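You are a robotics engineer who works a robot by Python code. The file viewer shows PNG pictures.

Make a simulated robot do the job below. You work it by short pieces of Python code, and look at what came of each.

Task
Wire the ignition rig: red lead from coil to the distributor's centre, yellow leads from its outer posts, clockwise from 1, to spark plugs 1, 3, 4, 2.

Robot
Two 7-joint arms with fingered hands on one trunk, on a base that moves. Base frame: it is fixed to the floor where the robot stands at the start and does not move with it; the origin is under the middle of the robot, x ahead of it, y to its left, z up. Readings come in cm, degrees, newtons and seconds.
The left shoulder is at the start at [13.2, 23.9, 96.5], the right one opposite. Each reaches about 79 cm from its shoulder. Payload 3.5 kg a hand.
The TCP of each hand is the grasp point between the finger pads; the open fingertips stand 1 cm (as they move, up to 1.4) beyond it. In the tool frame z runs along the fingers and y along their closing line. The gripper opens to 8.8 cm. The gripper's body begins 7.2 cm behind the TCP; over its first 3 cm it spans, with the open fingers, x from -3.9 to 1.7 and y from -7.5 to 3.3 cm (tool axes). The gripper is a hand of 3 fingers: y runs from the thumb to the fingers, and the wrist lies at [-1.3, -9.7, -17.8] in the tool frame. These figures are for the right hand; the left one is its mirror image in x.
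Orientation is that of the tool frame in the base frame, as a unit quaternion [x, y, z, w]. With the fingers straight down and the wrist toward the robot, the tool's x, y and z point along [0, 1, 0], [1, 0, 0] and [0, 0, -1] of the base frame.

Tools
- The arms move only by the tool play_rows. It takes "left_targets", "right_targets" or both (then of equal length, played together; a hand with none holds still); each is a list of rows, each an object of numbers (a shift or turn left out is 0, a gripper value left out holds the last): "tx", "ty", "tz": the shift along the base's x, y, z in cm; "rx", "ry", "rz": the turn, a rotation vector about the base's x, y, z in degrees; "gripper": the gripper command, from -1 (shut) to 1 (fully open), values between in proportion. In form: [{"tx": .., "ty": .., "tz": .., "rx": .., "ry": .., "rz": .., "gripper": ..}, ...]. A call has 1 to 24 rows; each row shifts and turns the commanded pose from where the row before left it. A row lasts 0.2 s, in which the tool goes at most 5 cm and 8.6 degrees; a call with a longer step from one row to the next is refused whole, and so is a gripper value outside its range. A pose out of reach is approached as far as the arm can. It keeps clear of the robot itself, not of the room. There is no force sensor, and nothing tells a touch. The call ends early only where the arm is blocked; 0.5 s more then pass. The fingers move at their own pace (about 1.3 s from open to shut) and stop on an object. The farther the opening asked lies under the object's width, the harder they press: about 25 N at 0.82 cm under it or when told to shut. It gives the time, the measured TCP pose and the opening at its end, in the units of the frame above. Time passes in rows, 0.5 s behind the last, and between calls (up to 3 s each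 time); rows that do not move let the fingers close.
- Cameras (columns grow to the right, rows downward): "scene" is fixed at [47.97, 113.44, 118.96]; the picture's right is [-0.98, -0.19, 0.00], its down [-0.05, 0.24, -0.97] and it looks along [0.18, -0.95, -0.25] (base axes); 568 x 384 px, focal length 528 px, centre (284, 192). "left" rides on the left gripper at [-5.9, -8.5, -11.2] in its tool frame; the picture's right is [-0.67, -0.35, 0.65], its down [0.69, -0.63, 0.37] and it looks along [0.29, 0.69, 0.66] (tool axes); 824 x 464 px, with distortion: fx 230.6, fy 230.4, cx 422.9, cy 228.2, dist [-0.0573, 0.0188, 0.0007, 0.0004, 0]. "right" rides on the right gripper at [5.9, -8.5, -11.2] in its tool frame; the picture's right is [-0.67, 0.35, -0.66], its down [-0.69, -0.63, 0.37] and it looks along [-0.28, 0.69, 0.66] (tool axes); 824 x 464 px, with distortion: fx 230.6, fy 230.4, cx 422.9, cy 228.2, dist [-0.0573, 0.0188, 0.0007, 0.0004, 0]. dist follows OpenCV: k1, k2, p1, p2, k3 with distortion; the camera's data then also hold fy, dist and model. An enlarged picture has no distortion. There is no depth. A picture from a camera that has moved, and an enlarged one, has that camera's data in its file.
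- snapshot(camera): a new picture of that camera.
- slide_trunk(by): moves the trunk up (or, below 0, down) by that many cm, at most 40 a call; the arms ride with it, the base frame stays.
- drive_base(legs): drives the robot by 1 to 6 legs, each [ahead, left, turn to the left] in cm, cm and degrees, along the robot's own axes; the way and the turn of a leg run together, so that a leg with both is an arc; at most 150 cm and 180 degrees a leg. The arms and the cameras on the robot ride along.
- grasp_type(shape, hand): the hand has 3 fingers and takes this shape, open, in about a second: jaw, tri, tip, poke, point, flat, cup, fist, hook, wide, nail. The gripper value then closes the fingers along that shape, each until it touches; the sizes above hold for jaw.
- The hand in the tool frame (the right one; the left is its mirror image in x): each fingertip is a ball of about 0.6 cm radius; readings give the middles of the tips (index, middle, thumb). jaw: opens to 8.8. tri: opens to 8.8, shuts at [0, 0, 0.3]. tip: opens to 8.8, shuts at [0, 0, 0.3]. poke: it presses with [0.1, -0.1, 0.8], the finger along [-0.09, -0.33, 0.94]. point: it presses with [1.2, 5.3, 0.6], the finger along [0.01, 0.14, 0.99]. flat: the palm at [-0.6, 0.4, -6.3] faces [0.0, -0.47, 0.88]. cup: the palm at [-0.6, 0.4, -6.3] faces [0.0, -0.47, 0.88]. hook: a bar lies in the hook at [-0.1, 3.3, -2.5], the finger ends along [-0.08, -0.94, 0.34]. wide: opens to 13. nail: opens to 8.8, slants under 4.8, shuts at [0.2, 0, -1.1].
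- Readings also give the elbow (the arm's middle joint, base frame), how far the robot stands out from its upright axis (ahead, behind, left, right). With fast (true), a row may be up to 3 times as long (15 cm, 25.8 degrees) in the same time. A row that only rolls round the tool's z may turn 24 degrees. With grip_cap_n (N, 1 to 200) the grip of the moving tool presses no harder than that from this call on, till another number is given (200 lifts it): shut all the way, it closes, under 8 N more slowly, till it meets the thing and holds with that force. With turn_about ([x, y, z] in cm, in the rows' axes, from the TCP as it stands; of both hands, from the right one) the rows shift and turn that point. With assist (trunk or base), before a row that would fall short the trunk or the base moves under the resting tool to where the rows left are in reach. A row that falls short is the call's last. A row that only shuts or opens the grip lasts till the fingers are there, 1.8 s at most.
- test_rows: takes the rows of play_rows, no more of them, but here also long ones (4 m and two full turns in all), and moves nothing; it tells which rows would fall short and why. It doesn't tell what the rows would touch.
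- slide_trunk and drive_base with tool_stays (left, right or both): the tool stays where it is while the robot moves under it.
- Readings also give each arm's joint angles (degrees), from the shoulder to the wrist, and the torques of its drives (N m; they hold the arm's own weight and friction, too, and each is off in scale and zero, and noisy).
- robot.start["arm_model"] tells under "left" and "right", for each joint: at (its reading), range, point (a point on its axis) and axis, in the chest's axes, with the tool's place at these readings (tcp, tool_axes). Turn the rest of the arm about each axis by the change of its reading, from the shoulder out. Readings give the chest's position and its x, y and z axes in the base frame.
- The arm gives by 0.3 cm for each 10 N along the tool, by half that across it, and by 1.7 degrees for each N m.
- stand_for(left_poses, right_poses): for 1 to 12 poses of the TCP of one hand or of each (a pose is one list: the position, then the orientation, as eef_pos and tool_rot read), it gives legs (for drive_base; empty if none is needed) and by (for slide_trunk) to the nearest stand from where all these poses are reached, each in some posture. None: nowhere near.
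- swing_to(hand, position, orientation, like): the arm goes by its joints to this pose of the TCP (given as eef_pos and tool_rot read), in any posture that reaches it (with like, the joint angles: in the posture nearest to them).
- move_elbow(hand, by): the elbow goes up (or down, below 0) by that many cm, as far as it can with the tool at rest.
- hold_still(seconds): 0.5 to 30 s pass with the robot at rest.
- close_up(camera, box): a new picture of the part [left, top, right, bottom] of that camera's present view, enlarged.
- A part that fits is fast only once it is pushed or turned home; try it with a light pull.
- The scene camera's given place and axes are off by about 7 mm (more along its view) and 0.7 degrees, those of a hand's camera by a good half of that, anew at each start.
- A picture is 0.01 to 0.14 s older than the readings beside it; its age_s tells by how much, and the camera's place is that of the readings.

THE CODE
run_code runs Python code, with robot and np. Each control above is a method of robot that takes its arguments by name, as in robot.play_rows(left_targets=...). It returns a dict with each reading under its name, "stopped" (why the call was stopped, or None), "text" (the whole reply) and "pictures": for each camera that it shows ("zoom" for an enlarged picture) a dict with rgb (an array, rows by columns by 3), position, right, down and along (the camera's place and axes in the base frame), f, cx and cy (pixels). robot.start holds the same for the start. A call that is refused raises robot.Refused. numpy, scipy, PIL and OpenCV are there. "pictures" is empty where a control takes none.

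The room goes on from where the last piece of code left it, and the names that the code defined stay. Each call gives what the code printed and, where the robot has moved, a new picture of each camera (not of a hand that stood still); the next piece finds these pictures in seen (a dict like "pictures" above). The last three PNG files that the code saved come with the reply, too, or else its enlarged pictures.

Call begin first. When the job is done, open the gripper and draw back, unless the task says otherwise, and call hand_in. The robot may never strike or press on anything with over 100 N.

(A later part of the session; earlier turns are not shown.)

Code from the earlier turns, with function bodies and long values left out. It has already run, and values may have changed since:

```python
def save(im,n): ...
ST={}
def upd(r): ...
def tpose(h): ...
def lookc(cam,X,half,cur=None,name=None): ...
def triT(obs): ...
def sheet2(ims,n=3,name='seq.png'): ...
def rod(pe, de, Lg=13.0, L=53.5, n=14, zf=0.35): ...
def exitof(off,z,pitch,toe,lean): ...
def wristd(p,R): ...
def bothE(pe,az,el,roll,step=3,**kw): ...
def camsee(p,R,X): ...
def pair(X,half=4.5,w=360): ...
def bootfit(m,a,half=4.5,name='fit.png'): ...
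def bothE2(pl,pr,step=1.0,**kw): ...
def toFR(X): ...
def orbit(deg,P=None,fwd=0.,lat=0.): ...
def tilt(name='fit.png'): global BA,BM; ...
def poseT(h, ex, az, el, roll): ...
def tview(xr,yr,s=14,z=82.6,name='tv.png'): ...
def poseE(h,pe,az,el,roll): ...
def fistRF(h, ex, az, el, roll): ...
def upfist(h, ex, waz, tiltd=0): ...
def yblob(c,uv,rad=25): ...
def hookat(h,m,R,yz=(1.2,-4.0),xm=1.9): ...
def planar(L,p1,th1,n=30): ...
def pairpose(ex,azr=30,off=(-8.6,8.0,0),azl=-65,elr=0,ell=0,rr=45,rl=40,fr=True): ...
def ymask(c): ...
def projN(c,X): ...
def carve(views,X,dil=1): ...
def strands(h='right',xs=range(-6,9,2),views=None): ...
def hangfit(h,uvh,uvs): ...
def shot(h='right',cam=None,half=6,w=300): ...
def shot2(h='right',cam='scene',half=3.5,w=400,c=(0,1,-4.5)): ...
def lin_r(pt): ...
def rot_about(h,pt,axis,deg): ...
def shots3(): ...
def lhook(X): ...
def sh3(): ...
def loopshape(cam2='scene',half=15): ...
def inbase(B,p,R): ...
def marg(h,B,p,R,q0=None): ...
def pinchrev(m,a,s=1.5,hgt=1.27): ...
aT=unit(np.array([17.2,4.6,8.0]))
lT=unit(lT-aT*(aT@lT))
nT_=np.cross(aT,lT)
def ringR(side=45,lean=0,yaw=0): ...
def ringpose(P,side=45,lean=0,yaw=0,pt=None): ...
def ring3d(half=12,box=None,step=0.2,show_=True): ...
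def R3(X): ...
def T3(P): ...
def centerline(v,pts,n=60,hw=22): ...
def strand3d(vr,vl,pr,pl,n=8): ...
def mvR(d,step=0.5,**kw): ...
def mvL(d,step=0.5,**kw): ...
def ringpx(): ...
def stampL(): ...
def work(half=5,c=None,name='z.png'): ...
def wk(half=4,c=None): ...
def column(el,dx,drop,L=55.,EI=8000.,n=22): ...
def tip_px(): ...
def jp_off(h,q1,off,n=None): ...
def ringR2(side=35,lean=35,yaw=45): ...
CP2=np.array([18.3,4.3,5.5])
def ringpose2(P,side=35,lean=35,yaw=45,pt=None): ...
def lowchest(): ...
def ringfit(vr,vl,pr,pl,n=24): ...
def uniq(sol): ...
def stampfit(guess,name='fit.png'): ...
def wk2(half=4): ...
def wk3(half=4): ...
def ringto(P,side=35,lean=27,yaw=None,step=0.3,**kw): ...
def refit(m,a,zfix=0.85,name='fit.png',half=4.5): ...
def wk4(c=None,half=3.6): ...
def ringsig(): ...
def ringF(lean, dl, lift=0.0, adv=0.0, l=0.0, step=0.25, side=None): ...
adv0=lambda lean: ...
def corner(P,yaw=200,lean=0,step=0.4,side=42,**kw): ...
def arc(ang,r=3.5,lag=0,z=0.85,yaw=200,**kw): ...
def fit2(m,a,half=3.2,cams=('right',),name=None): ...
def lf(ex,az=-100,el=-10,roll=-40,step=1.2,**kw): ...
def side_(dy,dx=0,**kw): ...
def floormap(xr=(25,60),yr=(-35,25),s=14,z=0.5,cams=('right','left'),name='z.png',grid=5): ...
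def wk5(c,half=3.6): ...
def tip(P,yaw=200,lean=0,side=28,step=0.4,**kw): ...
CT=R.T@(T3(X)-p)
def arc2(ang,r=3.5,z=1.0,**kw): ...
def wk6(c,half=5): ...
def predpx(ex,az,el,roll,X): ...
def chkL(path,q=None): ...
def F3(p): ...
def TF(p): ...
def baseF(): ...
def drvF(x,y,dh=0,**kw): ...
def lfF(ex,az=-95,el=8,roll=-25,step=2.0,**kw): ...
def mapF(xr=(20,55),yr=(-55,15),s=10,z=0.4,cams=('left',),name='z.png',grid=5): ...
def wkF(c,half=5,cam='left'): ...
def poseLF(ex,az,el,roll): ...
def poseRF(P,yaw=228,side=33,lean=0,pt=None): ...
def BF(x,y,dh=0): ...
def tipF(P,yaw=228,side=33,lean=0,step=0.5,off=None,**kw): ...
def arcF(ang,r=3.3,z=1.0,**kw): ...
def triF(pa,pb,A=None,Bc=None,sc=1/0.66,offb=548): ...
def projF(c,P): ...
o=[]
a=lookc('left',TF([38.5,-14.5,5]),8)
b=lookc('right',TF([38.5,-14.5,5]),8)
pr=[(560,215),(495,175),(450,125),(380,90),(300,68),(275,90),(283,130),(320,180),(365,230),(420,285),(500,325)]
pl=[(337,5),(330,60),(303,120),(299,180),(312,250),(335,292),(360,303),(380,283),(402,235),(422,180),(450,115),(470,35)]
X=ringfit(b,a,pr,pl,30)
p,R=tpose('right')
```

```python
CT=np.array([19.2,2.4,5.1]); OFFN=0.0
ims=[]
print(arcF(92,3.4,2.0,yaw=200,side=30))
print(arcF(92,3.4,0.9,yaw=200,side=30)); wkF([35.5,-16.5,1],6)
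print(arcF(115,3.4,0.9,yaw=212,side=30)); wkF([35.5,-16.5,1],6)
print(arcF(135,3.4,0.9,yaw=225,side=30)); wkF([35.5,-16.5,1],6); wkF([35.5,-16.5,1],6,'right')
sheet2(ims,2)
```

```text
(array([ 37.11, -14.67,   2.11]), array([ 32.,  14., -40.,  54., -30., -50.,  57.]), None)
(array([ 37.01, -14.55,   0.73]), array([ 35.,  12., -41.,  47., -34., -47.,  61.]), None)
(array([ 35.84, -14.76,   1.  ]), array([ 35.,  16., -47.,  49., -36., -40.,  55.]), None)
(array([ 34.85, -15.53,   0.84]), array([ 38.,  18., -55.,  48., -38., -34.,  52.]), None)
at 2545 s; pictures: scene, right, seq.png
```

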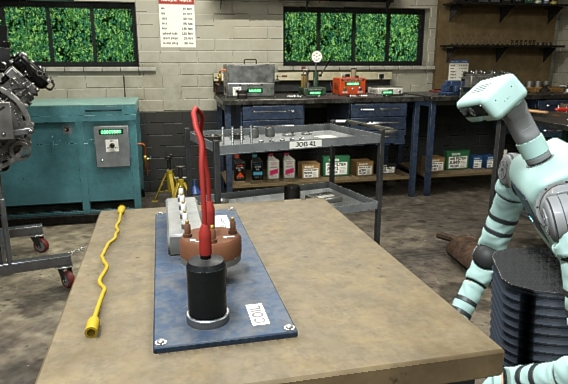

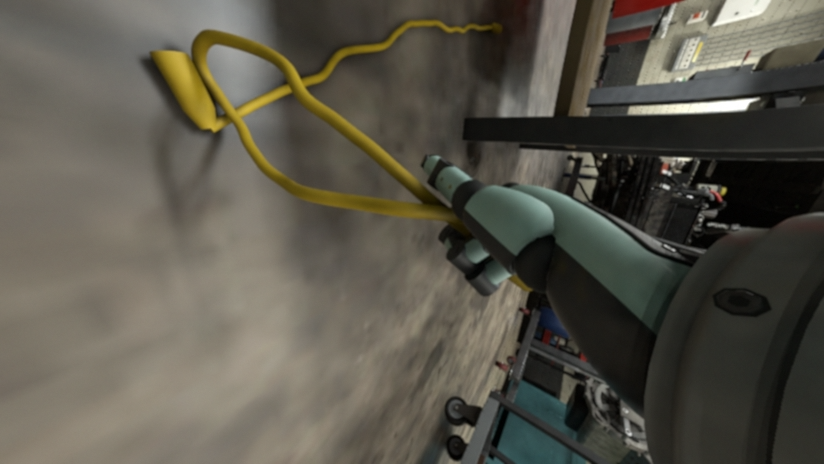

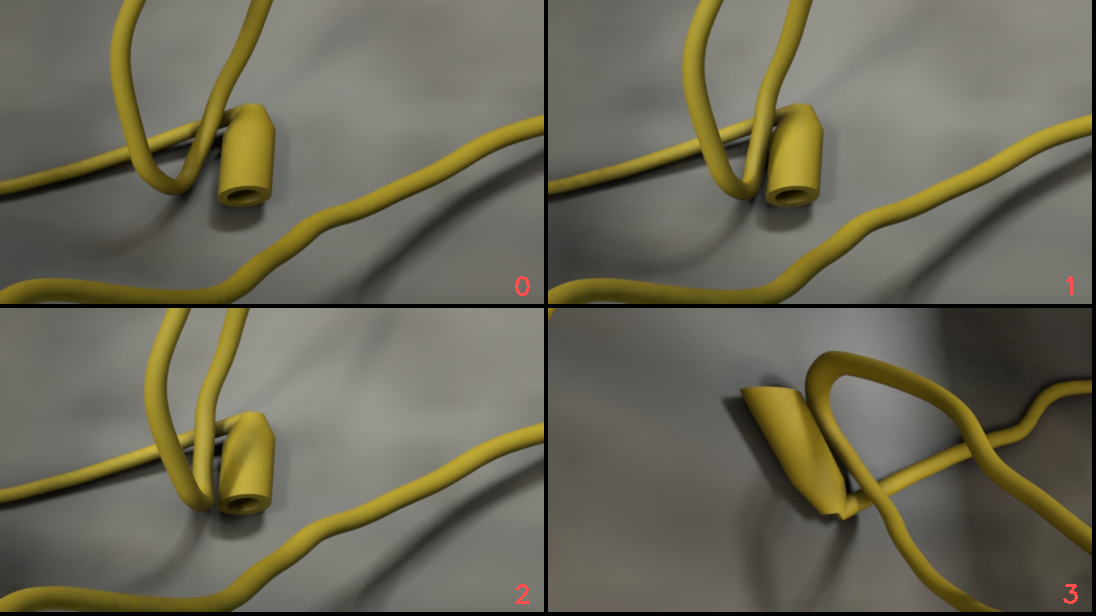

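```python
ims=[]
print(arcF(135,3.2,1.25,yaw=225,side=30)); wkF([35.5,-16.5,1],6)
print(arcF(148,3.2,1.25,yaw=230,side=30)); wkF([35.5,-16.5,1],6)
print(arcF(160,3.2,1.25,yaw=235,side=30)); wkF([35.5,-16.5,1],6); wkF([35.5,-16.5,1],6,'right')
sheet2(ims,2)
```

```text
(array([ 35.06, -15.55,   1.43]), array([ 38.,  19., -55.,  50., -35., -34.,  50.]), None)
(array([ 34.3 , -16.16,   1.07]), array([ 38.,  20., -57.,  50., -38., -31.,  49.]), None)
(array([ 34.1 , -16.95,   1.28]), array([ 39.,  22., -59.,  50., -39., -28.,  46.]), None)
at 2547 s; pictures: scene, right, seq.png
```

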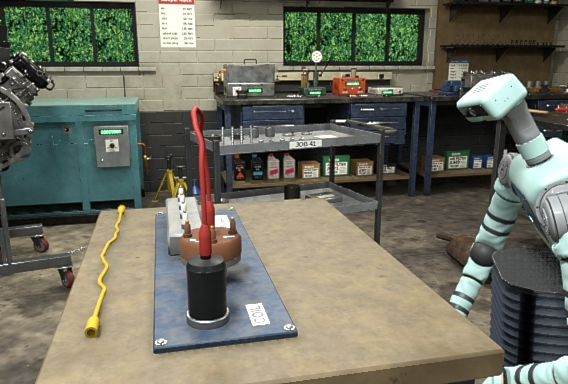

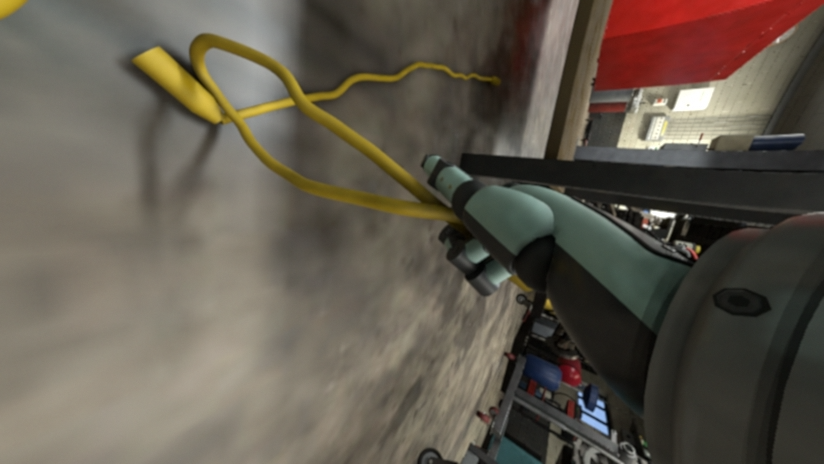

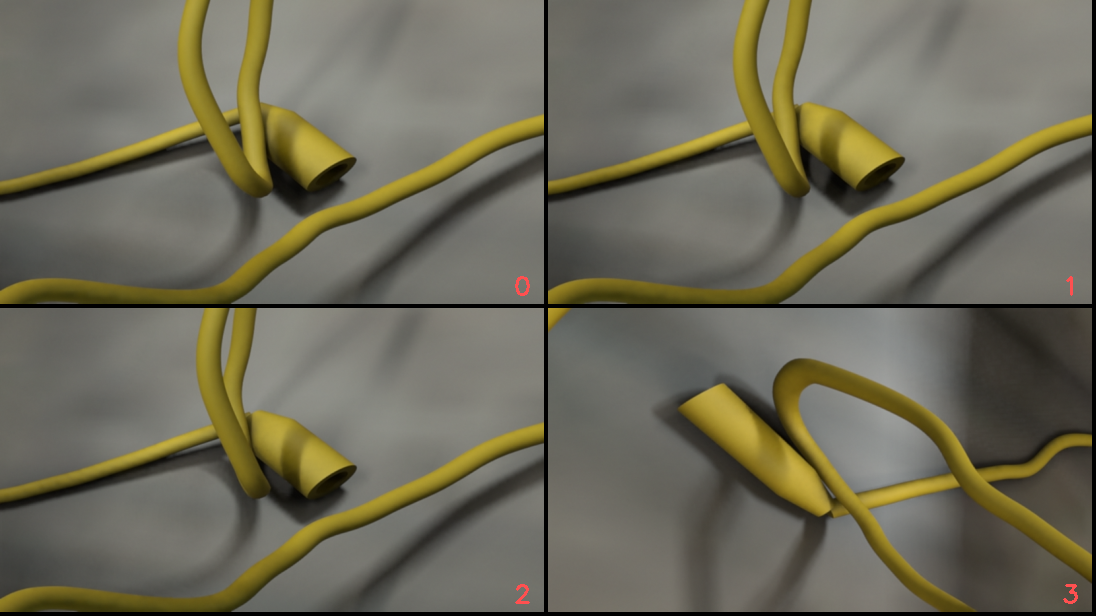

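```python
print(arcF(135,3.2,1.6,yaw=228,side=33)); print(arcF(110,2.6,3.5,yaw=228,side=33))
robot.hold_still(seconds=1)
a=lookc('left',TF([35.5,-16.5,1.5]),6); b=lookc('right',TF([35.5,-16.5,1.5]),6)
save(np.vstack([a['rgb'],b['rgb']]),'z1.png')
mapF(cams=('left',),xr=(26,44),yr=(-30,-6),s=30,z=0.85,grid=2)
```

```text
(array([ 35.04, -15.55,   1.65]), array([ 41.,  20., -56.,  48., -32., -28.,  46.]), None)
(array([ 36.32, -15.34,   3.61]), array([ 41.,  24., -58.,  55., -22., -32.,  40.]), None)
at 2551 s; pictures: scene, right, z1.png, z.png
```

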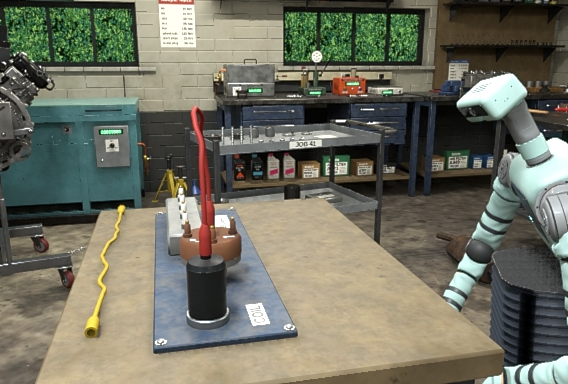

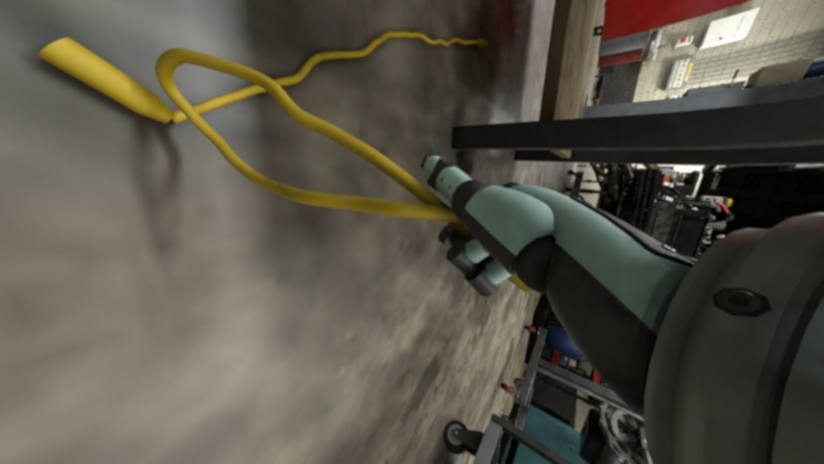

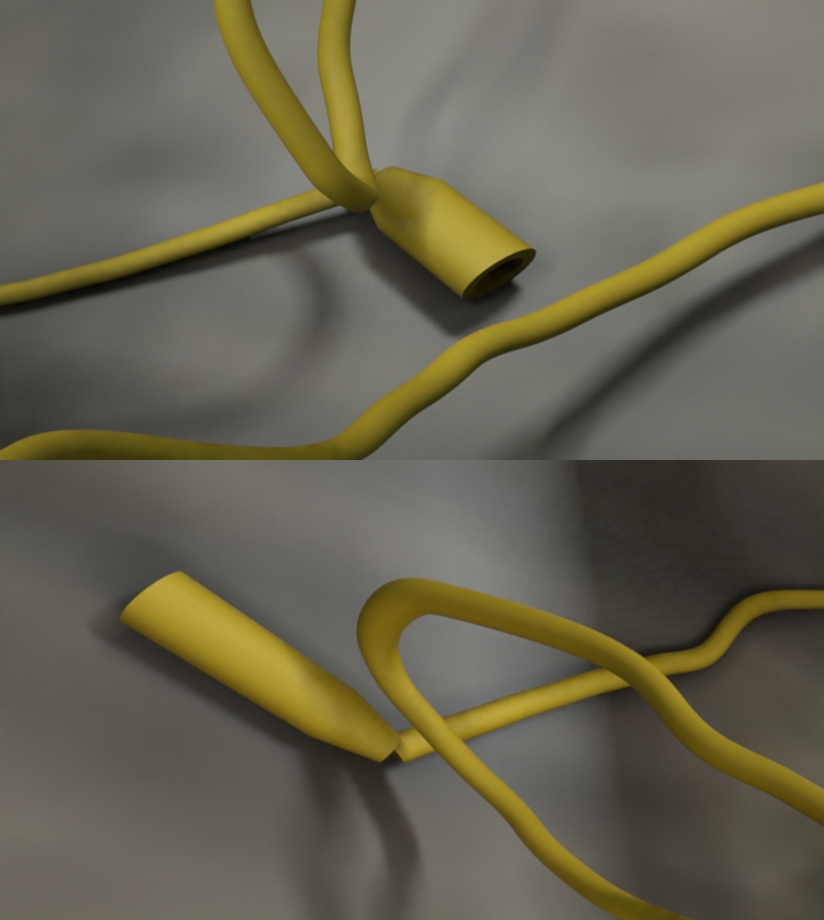

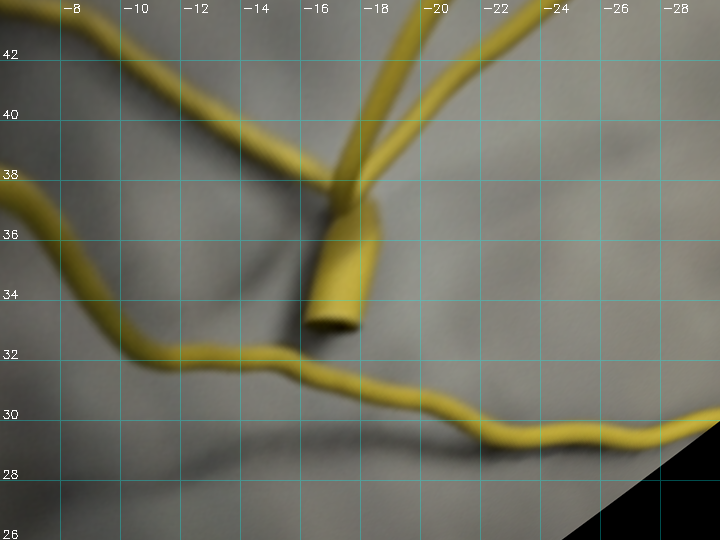

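```python
def tri2(pa,pb,A,Bc):
    X,e=triT([(A,np.array(pa,float)),(Bc,np.array(pb,float))]); return F3(X),np.round(e,2)
print('tip',tri2((358,197),(383,160),a,b)); print('tip',tri2((358,197),(390,140),a,b))
print('neck',tri2((385,177),(392,295),a,b)); print('mouth',tri2((499,274),(151,134),a,b))
nk=np.array([37.2,-17.9]); td=np.array([np.cos(np.radians(54)),np.sin(np.radians(54))]); tn=np.array([-td[1],td[0]])
ims=[]
P=nk+1.3*td-0.1*tn
print(tipF([P[0],P[1],2.0])); wkF([36.5,-17,1],4); wkF([37.5,-17,1],4,'right'); sheet2(ims,2)
```

```text
tip (array([ 36.01, -15.56,   3.96]), array([0.14, 0.14]))
tip (array([ 35.88, -15.23,   4.49]), array([0.24, 0.24]))
neck (array([ 37.2 , -18.08,   0.9 ]), array([0.14, 0.14]))
mouth (array([ 33.1 , -16.93,   0.99]), array([0.09, 0.09]))
(array([ 37.97, -17.15,   1.76]), array([ 44.,  21., -56.,  44., -30., -24.,  44.]), None)
at 2552 s; pictures: scene, right, seq.png
```

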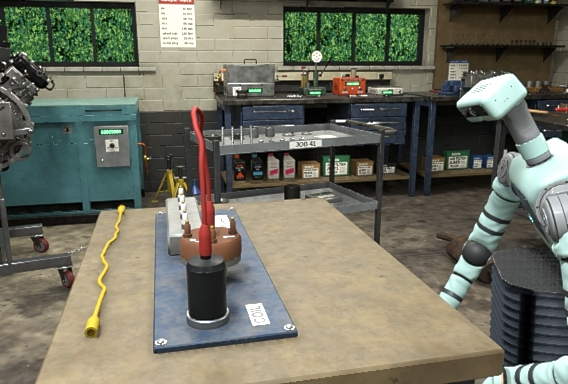

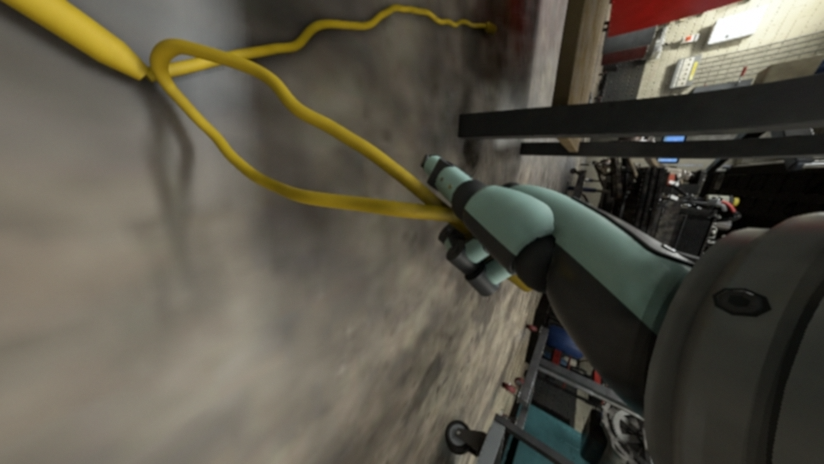

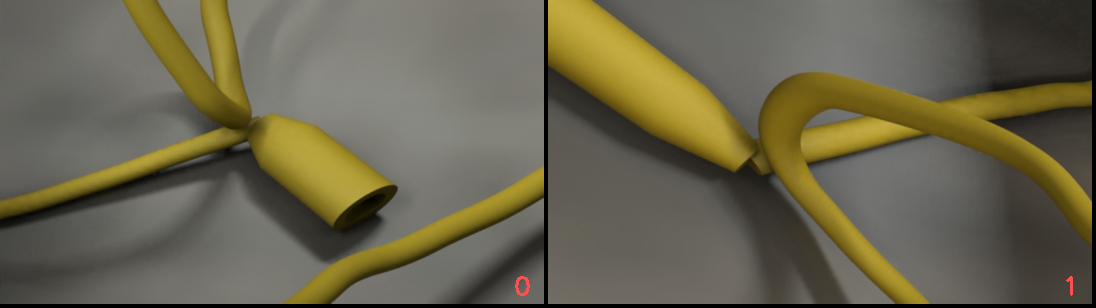

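```python
ims=[]
for z in (1.0,0.4):
    print(tipF([P[0]+0.1,P[1]+0.15,z],step=0.25)); wkF([35.5,-17,1],4); wkF([37.5,-17,1],4,'right')
sheet2(ims,2)
```

```text
(array([ 38.42, -16.6 ,   1.07]), array([ 45.,  18., -54.,  38., -39., -21.,  49.]), None)
(array([ 38.03, -16.74,   0.36]), array([ 46.,  15., -53.,  31., -50., -17.,  57.]), None)
at 2555 s; pictures: scene, right, seq.png
```

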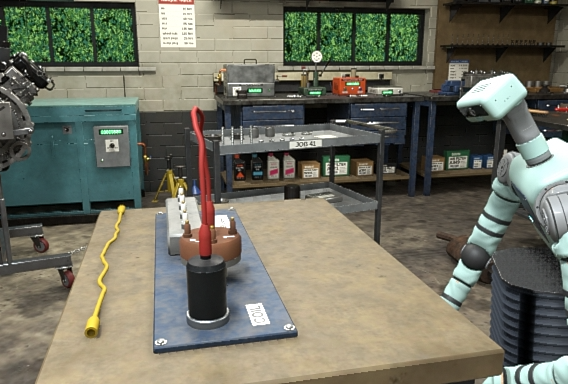

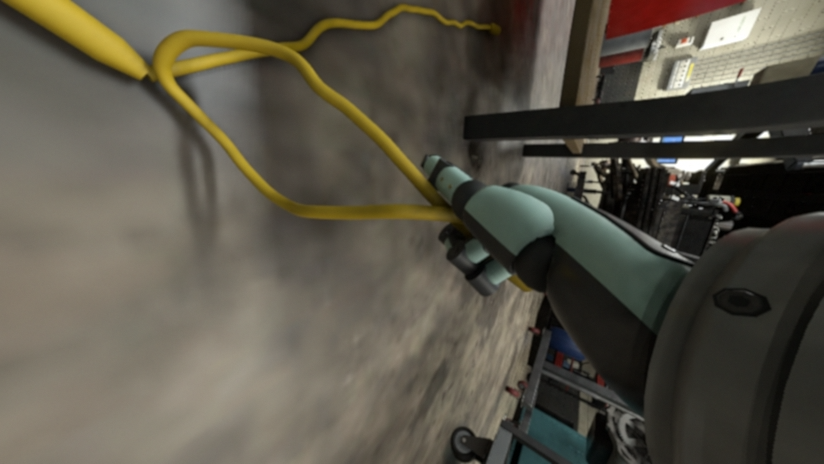

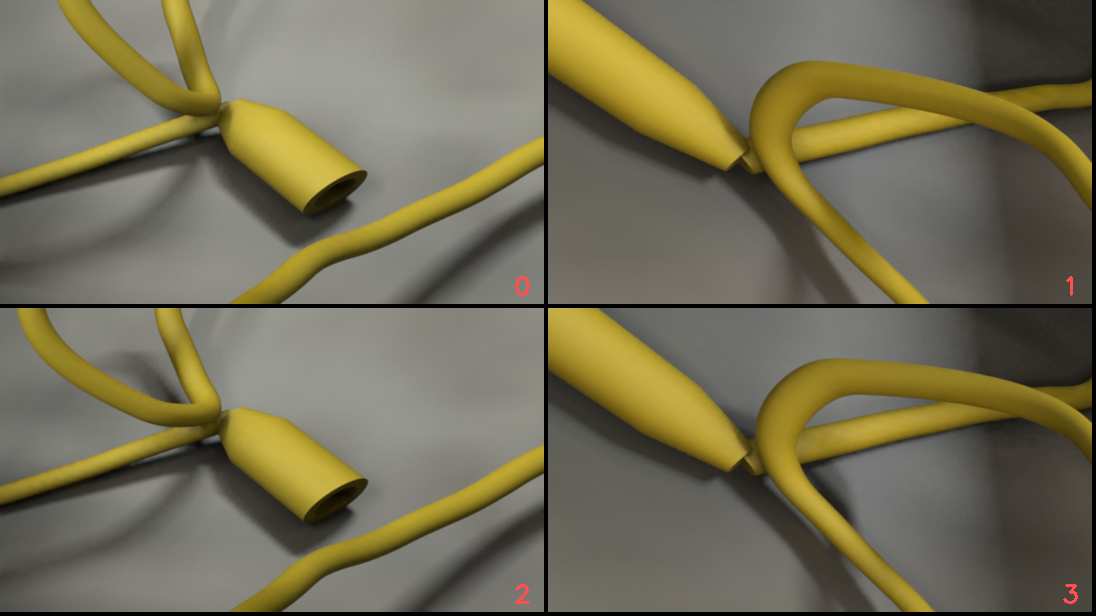

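```python
ims=[]
print(tipF([P[0],P[1],3.0],step=0.6))
print(arcF(128,3.5,3.0,yaw=225,side=18)); print(arcF(135,3.5,1.1,yaw=228,side=18)); wkF([35.5,-17,1],5)
print(arcF(148,3.5,1.1,yaw=235,side=18,step=0.2)); wkF([35.5,-17,1],5)
print(arcF(156,3.5,1.1,yaw=238,side=18,step=0.2)); wkF([35.5,-17,1],5); wkF([35.5,-17,1],5,'right')
sheet2(ims,2)
```

```text
(array([ 38.16, -16.94,   3.08]), array([ 43.,  23., -57.,  50., -24., -27.,  39.]), None)
(array([ 35.06, -15.36,   2.92]), array([ 31.,  16., -54.,  61., -41., -54.,  50.]), None)
(array([ 34.68, -15.44,   1.04]), array([ 33.,  14., -56.,  53., -46., -51.,  55.]), None)
(array([ 34.29, -15.82,   1.14]), array([ 34.,  17., -60.,  55., -49., -46.,  54.]), None)
(array([ 33.91, -16.74,   1.21]), array([ 34.,  19., -61.,  56., -49., -44.,  52.]), None)
at 2563 s; pictures: scene, right, seq.png
```

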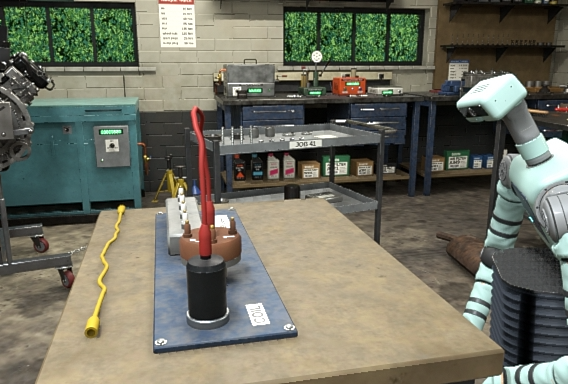

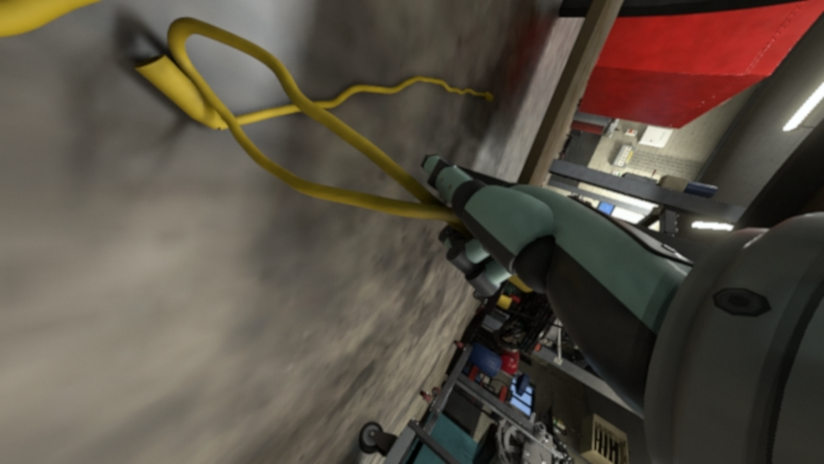

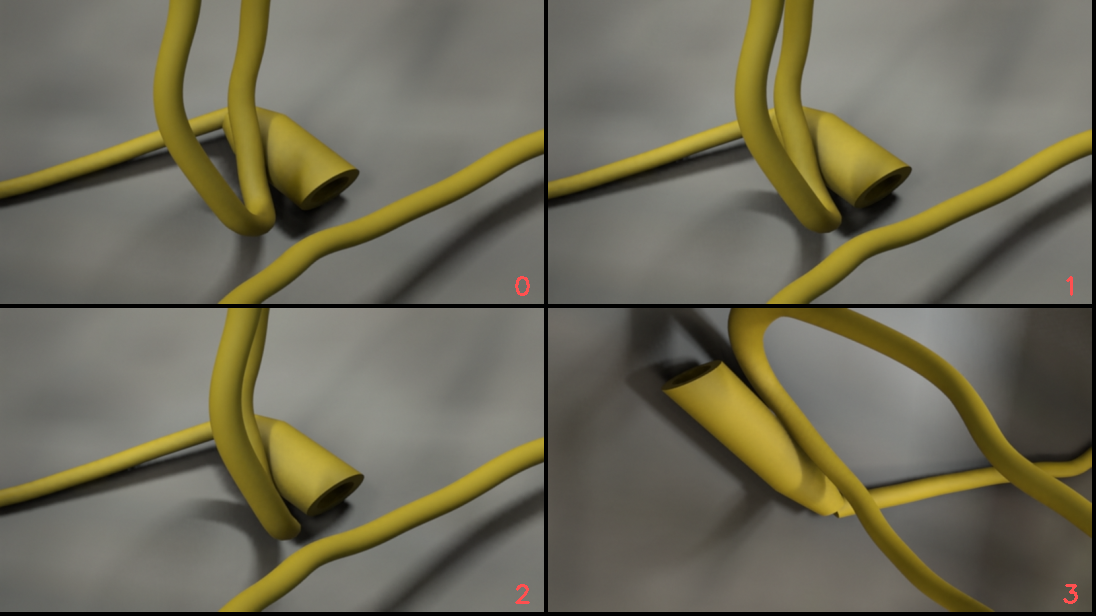

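```python
ims=[]
print(arcF(130,3.0,1.6,yaw=240,side=18))
print(arcF(135,2.8,1.3,yaw=268,side=20,step=0.6)); wkF([35.5,-17,1],5); wkF([35.5,-17,1],5,'right')
print(arcF(152,2.8,1.1,yaw=268,side=20,step=0.2)); wkF([35.5,-17,1],5);wkF([35.5,-17,1],5,'right')
sheet2(ims,2)
```

```text
(array([ 35.34, -15.66,   1.6 ]), array([ 36.,  18., -61.,  56., -48., -43.,  50.]), None)
(array([ 35.3 , -15.73,   1.14]), array([ 45.,  22., -76.,  52., -64., -24.,  53.]), None)
(array([ 34.57, -16.68,   1.22]), array([ 44.,  24., -76.,  54., -65., -24.,  54.]), None)
at 2568 s; pictures: scene, right, seq.png
```

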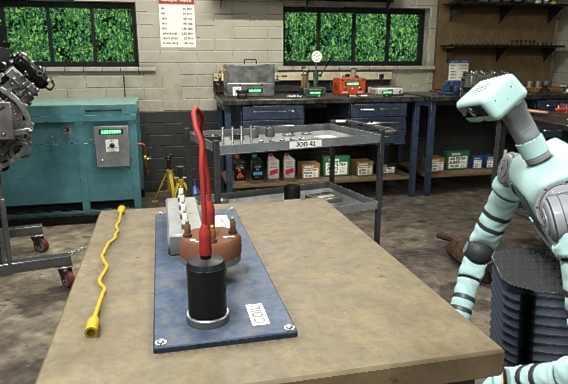

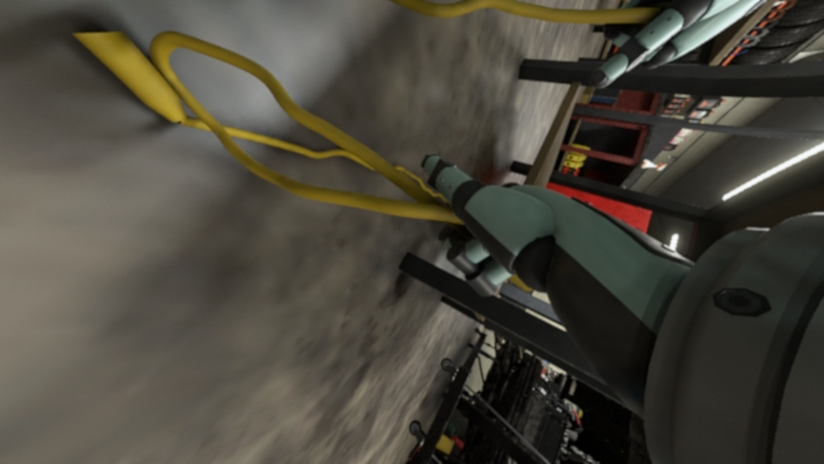

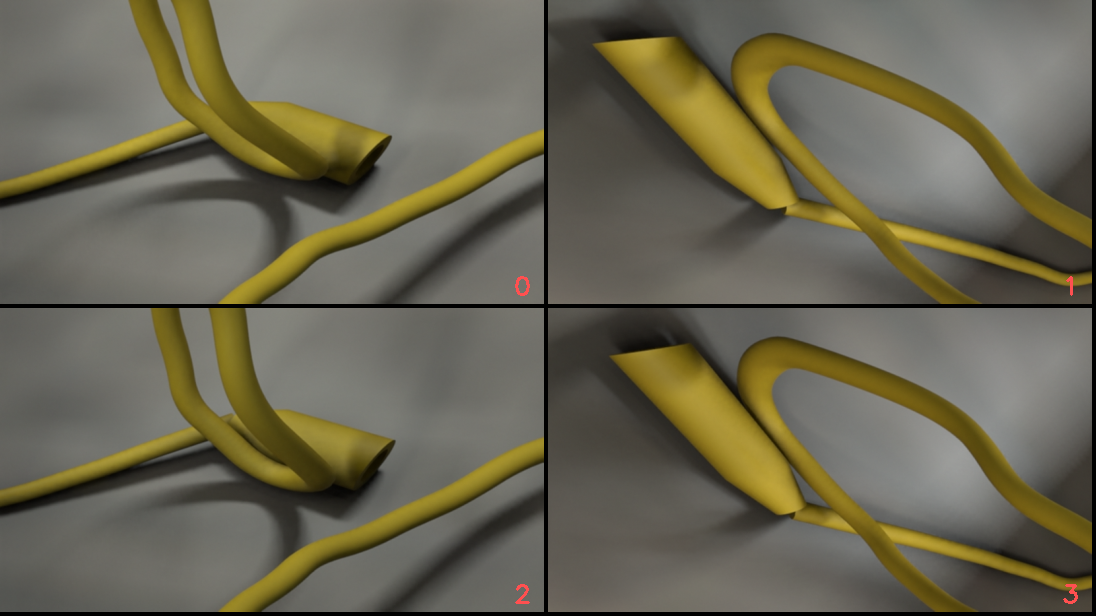

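```python
print(arcF(125,2.8,1.6,yaw=262,side=20)); print(arcF(100,2.2,3.5,yaw=250,side=25))
print(tipF([P[0],P[1],2.6],step=0.6))
robot.hold_still(seconds=1)
a=lookc('left',TF([35.5,-17.5,1.5]),5); b=lookc('right',TF([35.5,-17.5,1.5]),6)
save(np.vstack([a['rgb'],b['rgb']]),'z1.png')
mapF(cams=('left',),xr=(26,44),yr=(-30,-6),s=30,z=0.85,grid=2)
```

```text
(array([ 35.86, -15.59,   1.58]), array([ 44.,  22., -73.,  54., -56., -27.,  48.]), None)
(array([ 36.47, -15.86,   3.66]), array([ 46.,  26., -71.,  59., -33., -31.,  40.]), None)
(array([ 38.15, -16.72,   2.44]), array([ 46.,  23., -62.,  46., -26., -27.,  47.]), None)
at 2576 s; pictures: scene, right, z1.png, z.png
```

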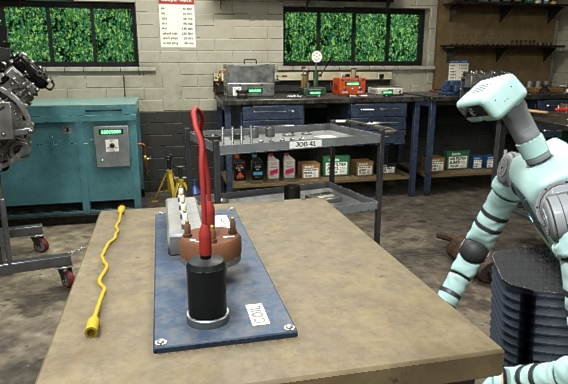

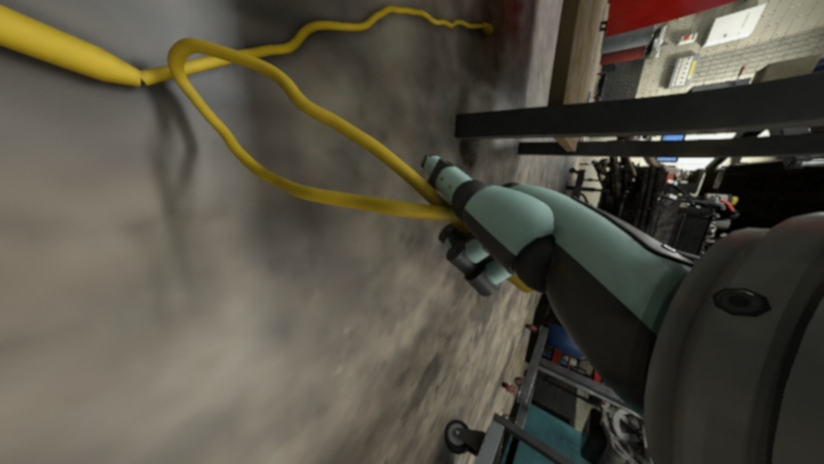

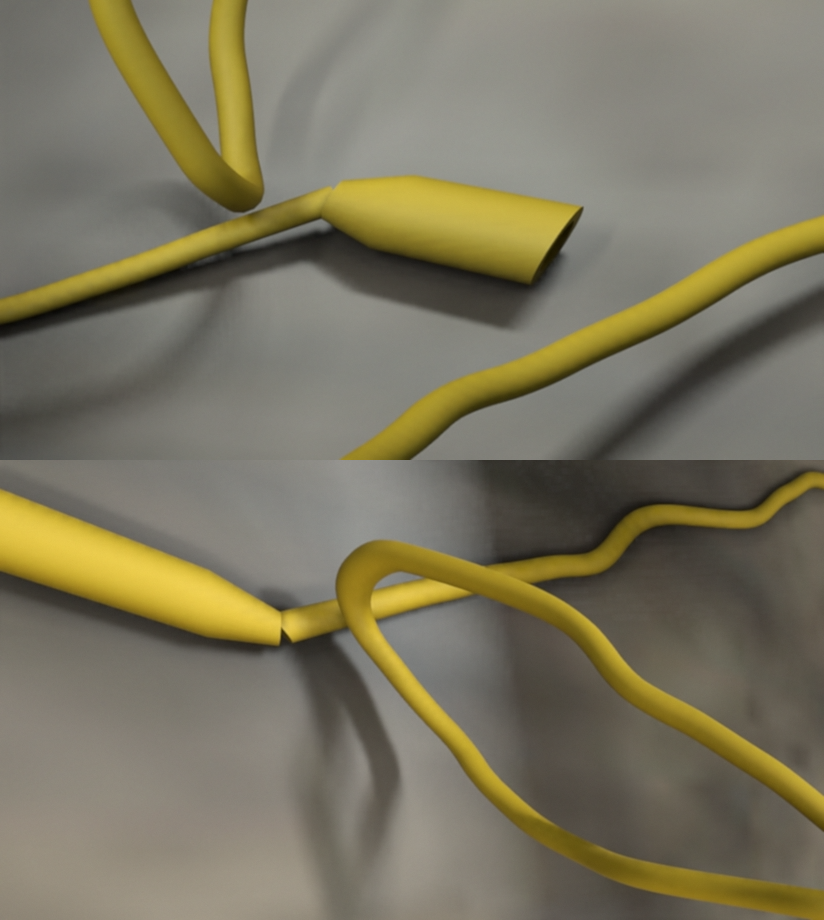

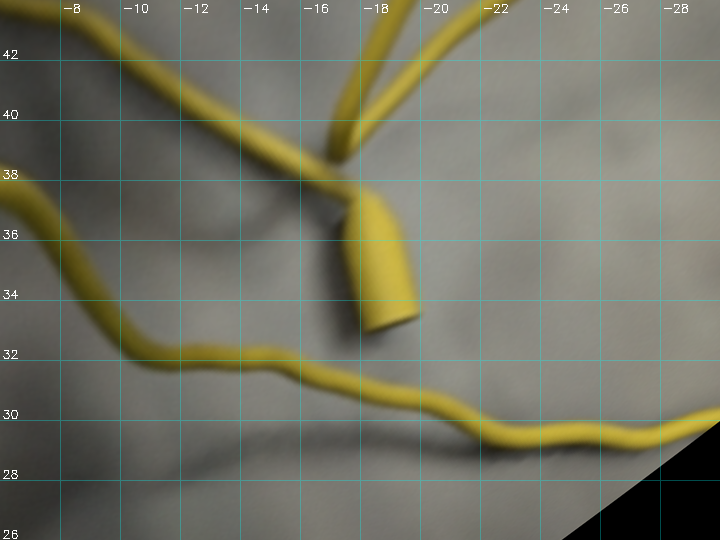

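```python
ims=[]
P=nk+0.6*td-0.15*tn
print(tipF([P[0],P[1],2.2],step=0.3)); wkF([35.5,-18,1],4); wkF([37.5,-17,1],4,'right')
for z in (1.1,0.5):
    print(tipF([P[0],P[1],z],step=0.2)); wkF([35.5,-18,1],4); wkF([37.5,-17,1],4,'right')
sheet2(ims,2)
```

```text
(array([ 37.73, -17.69,   2.1 ]), array([ 45.,  23., -61.,  46., -29., -26.,  48.]), None)
(array([ 37.55, -17.54,   1.09]), array([ 46.,  20., -60.,  39., -37., -22.,  53.]), None)
(array([ 37.76, -17.45,   0.5 ]), array([ 46.,  18., -58.,  35., -44., -20.,  58.]), None)
at 2580 s; pictures: scene, right, seq.png
```

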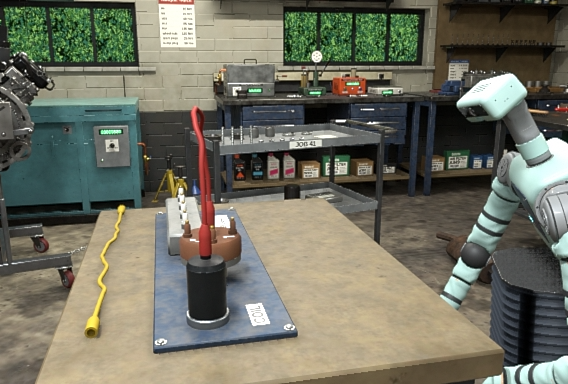

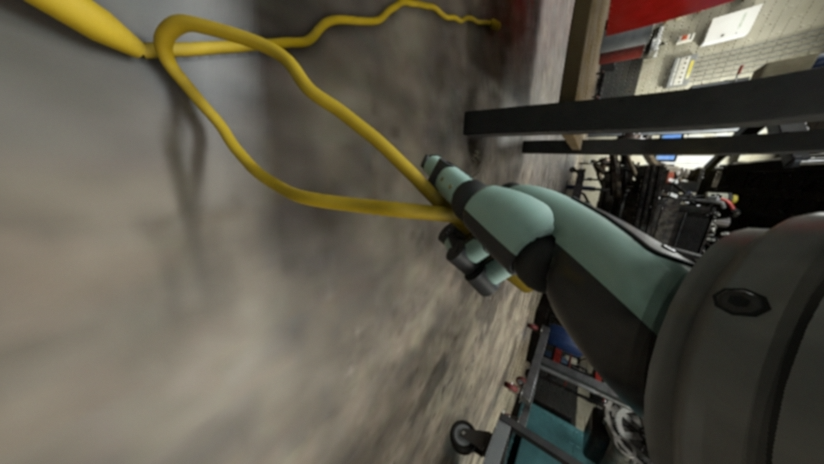

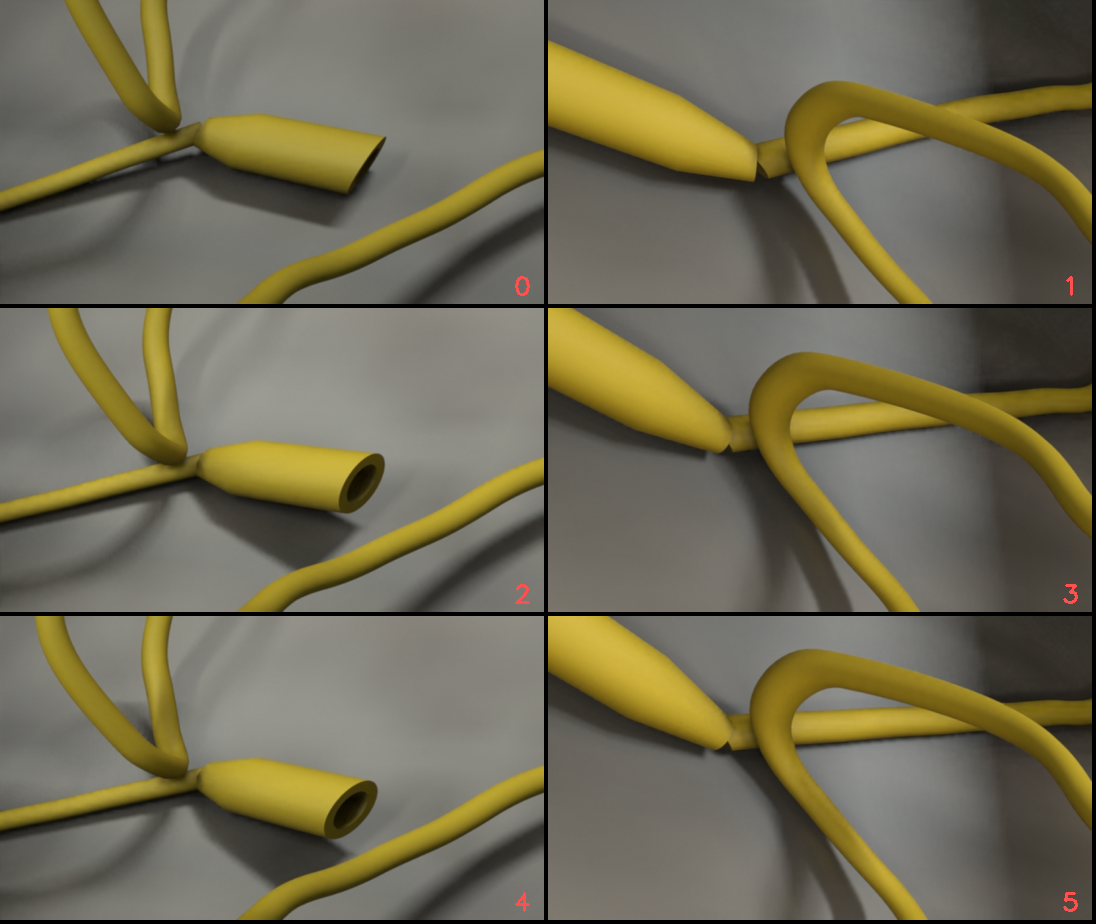

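```python
ims=[]
lfF((35,2.5,21.5),-98,3,-35,step=0.8); wkF([33.5,-18,1],5)
lfF((39,2,20.5),-105,3,-35,step=0.8); wkF([33.5,-18,1],5)
lfF((43,2,20.5),-112,3,-33,step=0.8); wkF([33.5,-18,1],5)
sheet2(ims,2)
mapF(cams=('left',),xr=(24,44),yr=(-36,-4),s=24,z=0.4,grid=2)
```

```text
L [34.98  2.41 21.43] [ 23.  14. -46.  63. -29. -36.  86.] None
L [39.02  2.06 20.68] [ 32.  14. -50.  55. -22. -29.  78.] None
L [43.15  1.85 20.38] [ 43.  16. -58.  47.  -5. -24.  68.] None
at 2585 s; pictures: scene, left, seq.png, z.png
```

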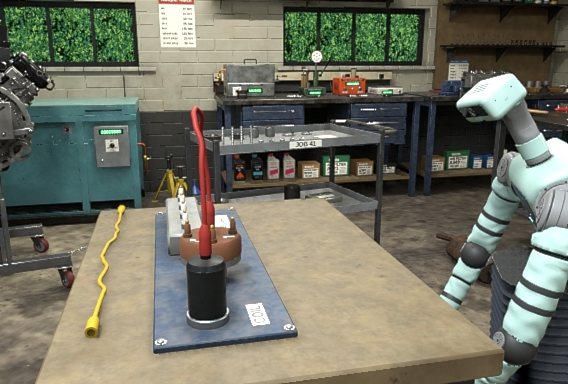

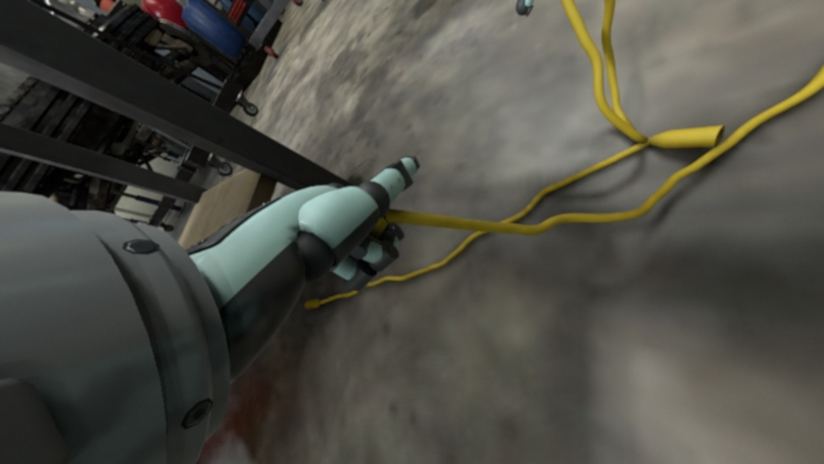

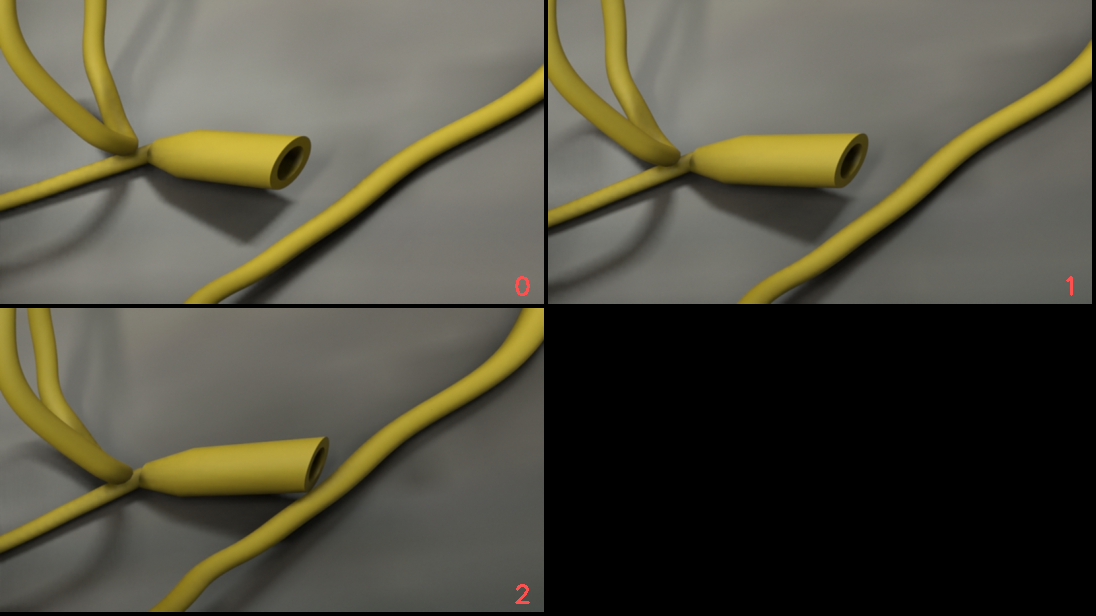

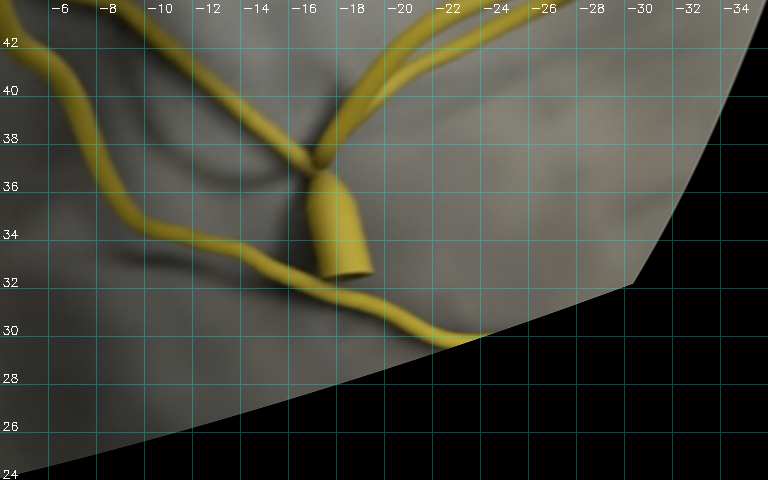

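```python
ims=[]
lfF((45.5,2,20.5),-116,5,-32,step=0.6); wkF([33.5,-17.5,1],4)
lfF((48,2,21),-120,8,-30,step=0.6); wkF([33.5,-17.5,1],4)
lfF((50,2.5,21.5),-122,10,-28,step=0.6); wkF([33.5,-17.5,1],4)
sheet2(ims,2)
mapF(cams=('left',),xr=(24,44),yr=(-36,-4),s=24,z=0.4,grid=2)
```

```text
L [45.49  2.15 20.51] [ 51.  17. -69.  41.   8. -16.  61.] None
L [47.99  1.84 20.87] [ 64.  14. -98.  31.  37.  -5.  57.] None
L [49.95  2.79 21.69] [  72.    7. -144.   20.   49.   12.   81.] None
at 2591 s; pictures: scene, left, seq.png, z.png
```

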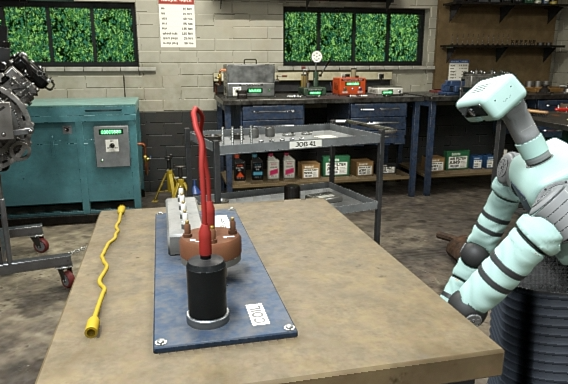

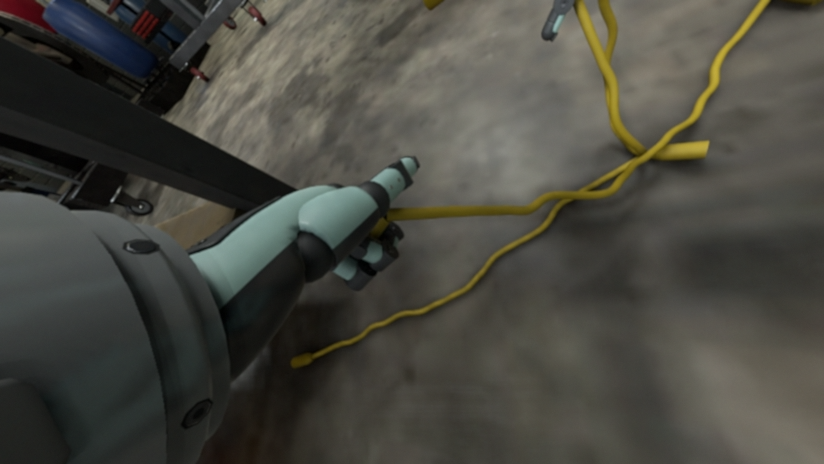

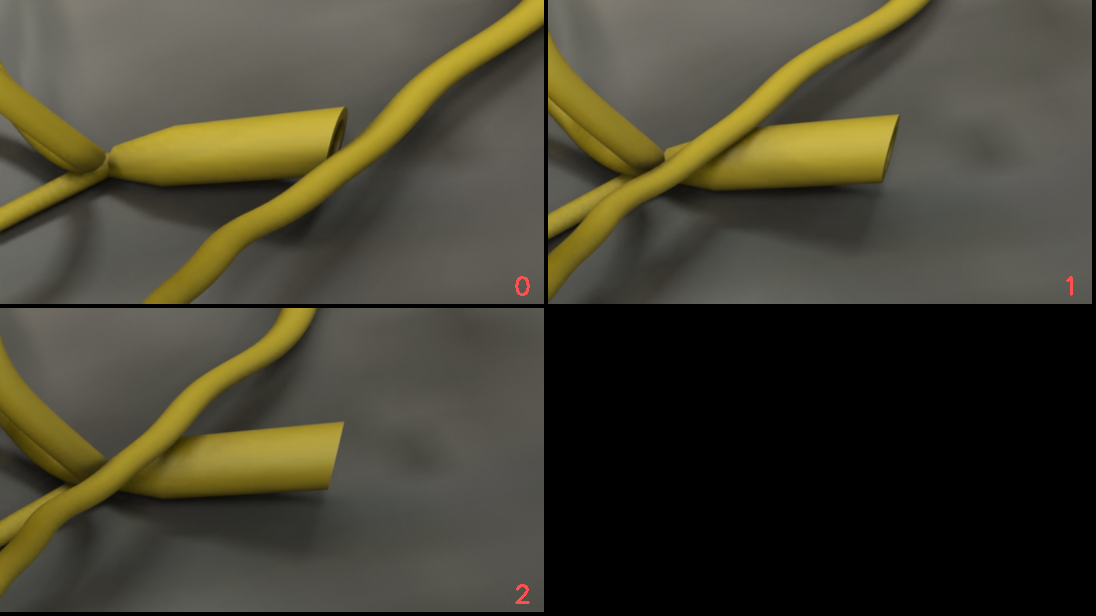

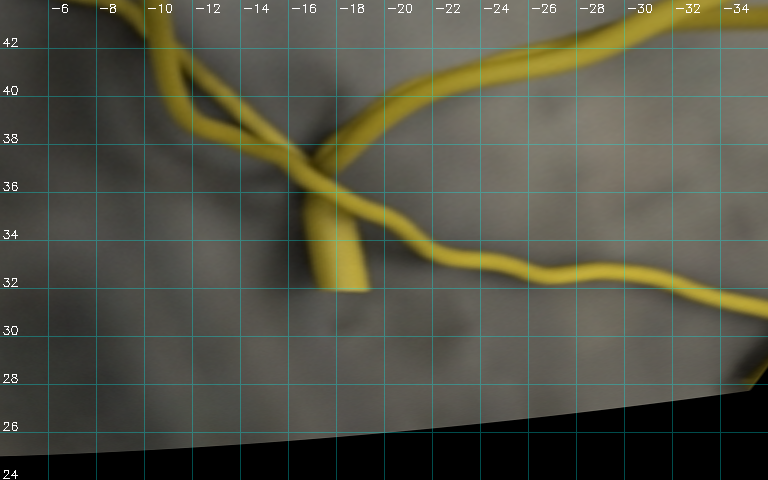

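```python
ims=[]
lfF((47,1.5,25),-118,10,-28,step=0.8); 
lfF((43,1.5,28),-110,8,-28,step=0.8); wkF([33.5,-19,1],8)
lfF((35,3,28),-98,5,-30,step=0.8); wkF([33.5,-19,1],8)
lfF((29,3.5,28),-88,3,-33,step=0.8); wkF([33.5,-19,1],8)
sheet2(ims,2)
mapF(cams=('left',),xr=(24,44),yr=(-42,-4),s=22,z=0.4,grid=2)
```

```text
L [47.06  1.39 24.94] [ 62.  26. -86.  56.  34. -22.  60.] None
L [42.94  1.37 28.06] [ 48.  32. -70.  78.  19. -44.  76.] None
L [34.99  2.98 27.89] [ 31.  31. -64.  88.  -0. -56.  94.] None
!! ["left hand out of reach, approached as far as the arm can: row 6 (row 6: the arm would meet the robot's body; short by 0.7 cm and 1.0 degrees)"]
STOPPED short
L [31.2   3.39 27.99] [ 22.  28. -61.  90. -11. -61. 101.] None
at 2602 s; pictures: scene, left, seq.png, z.png
```

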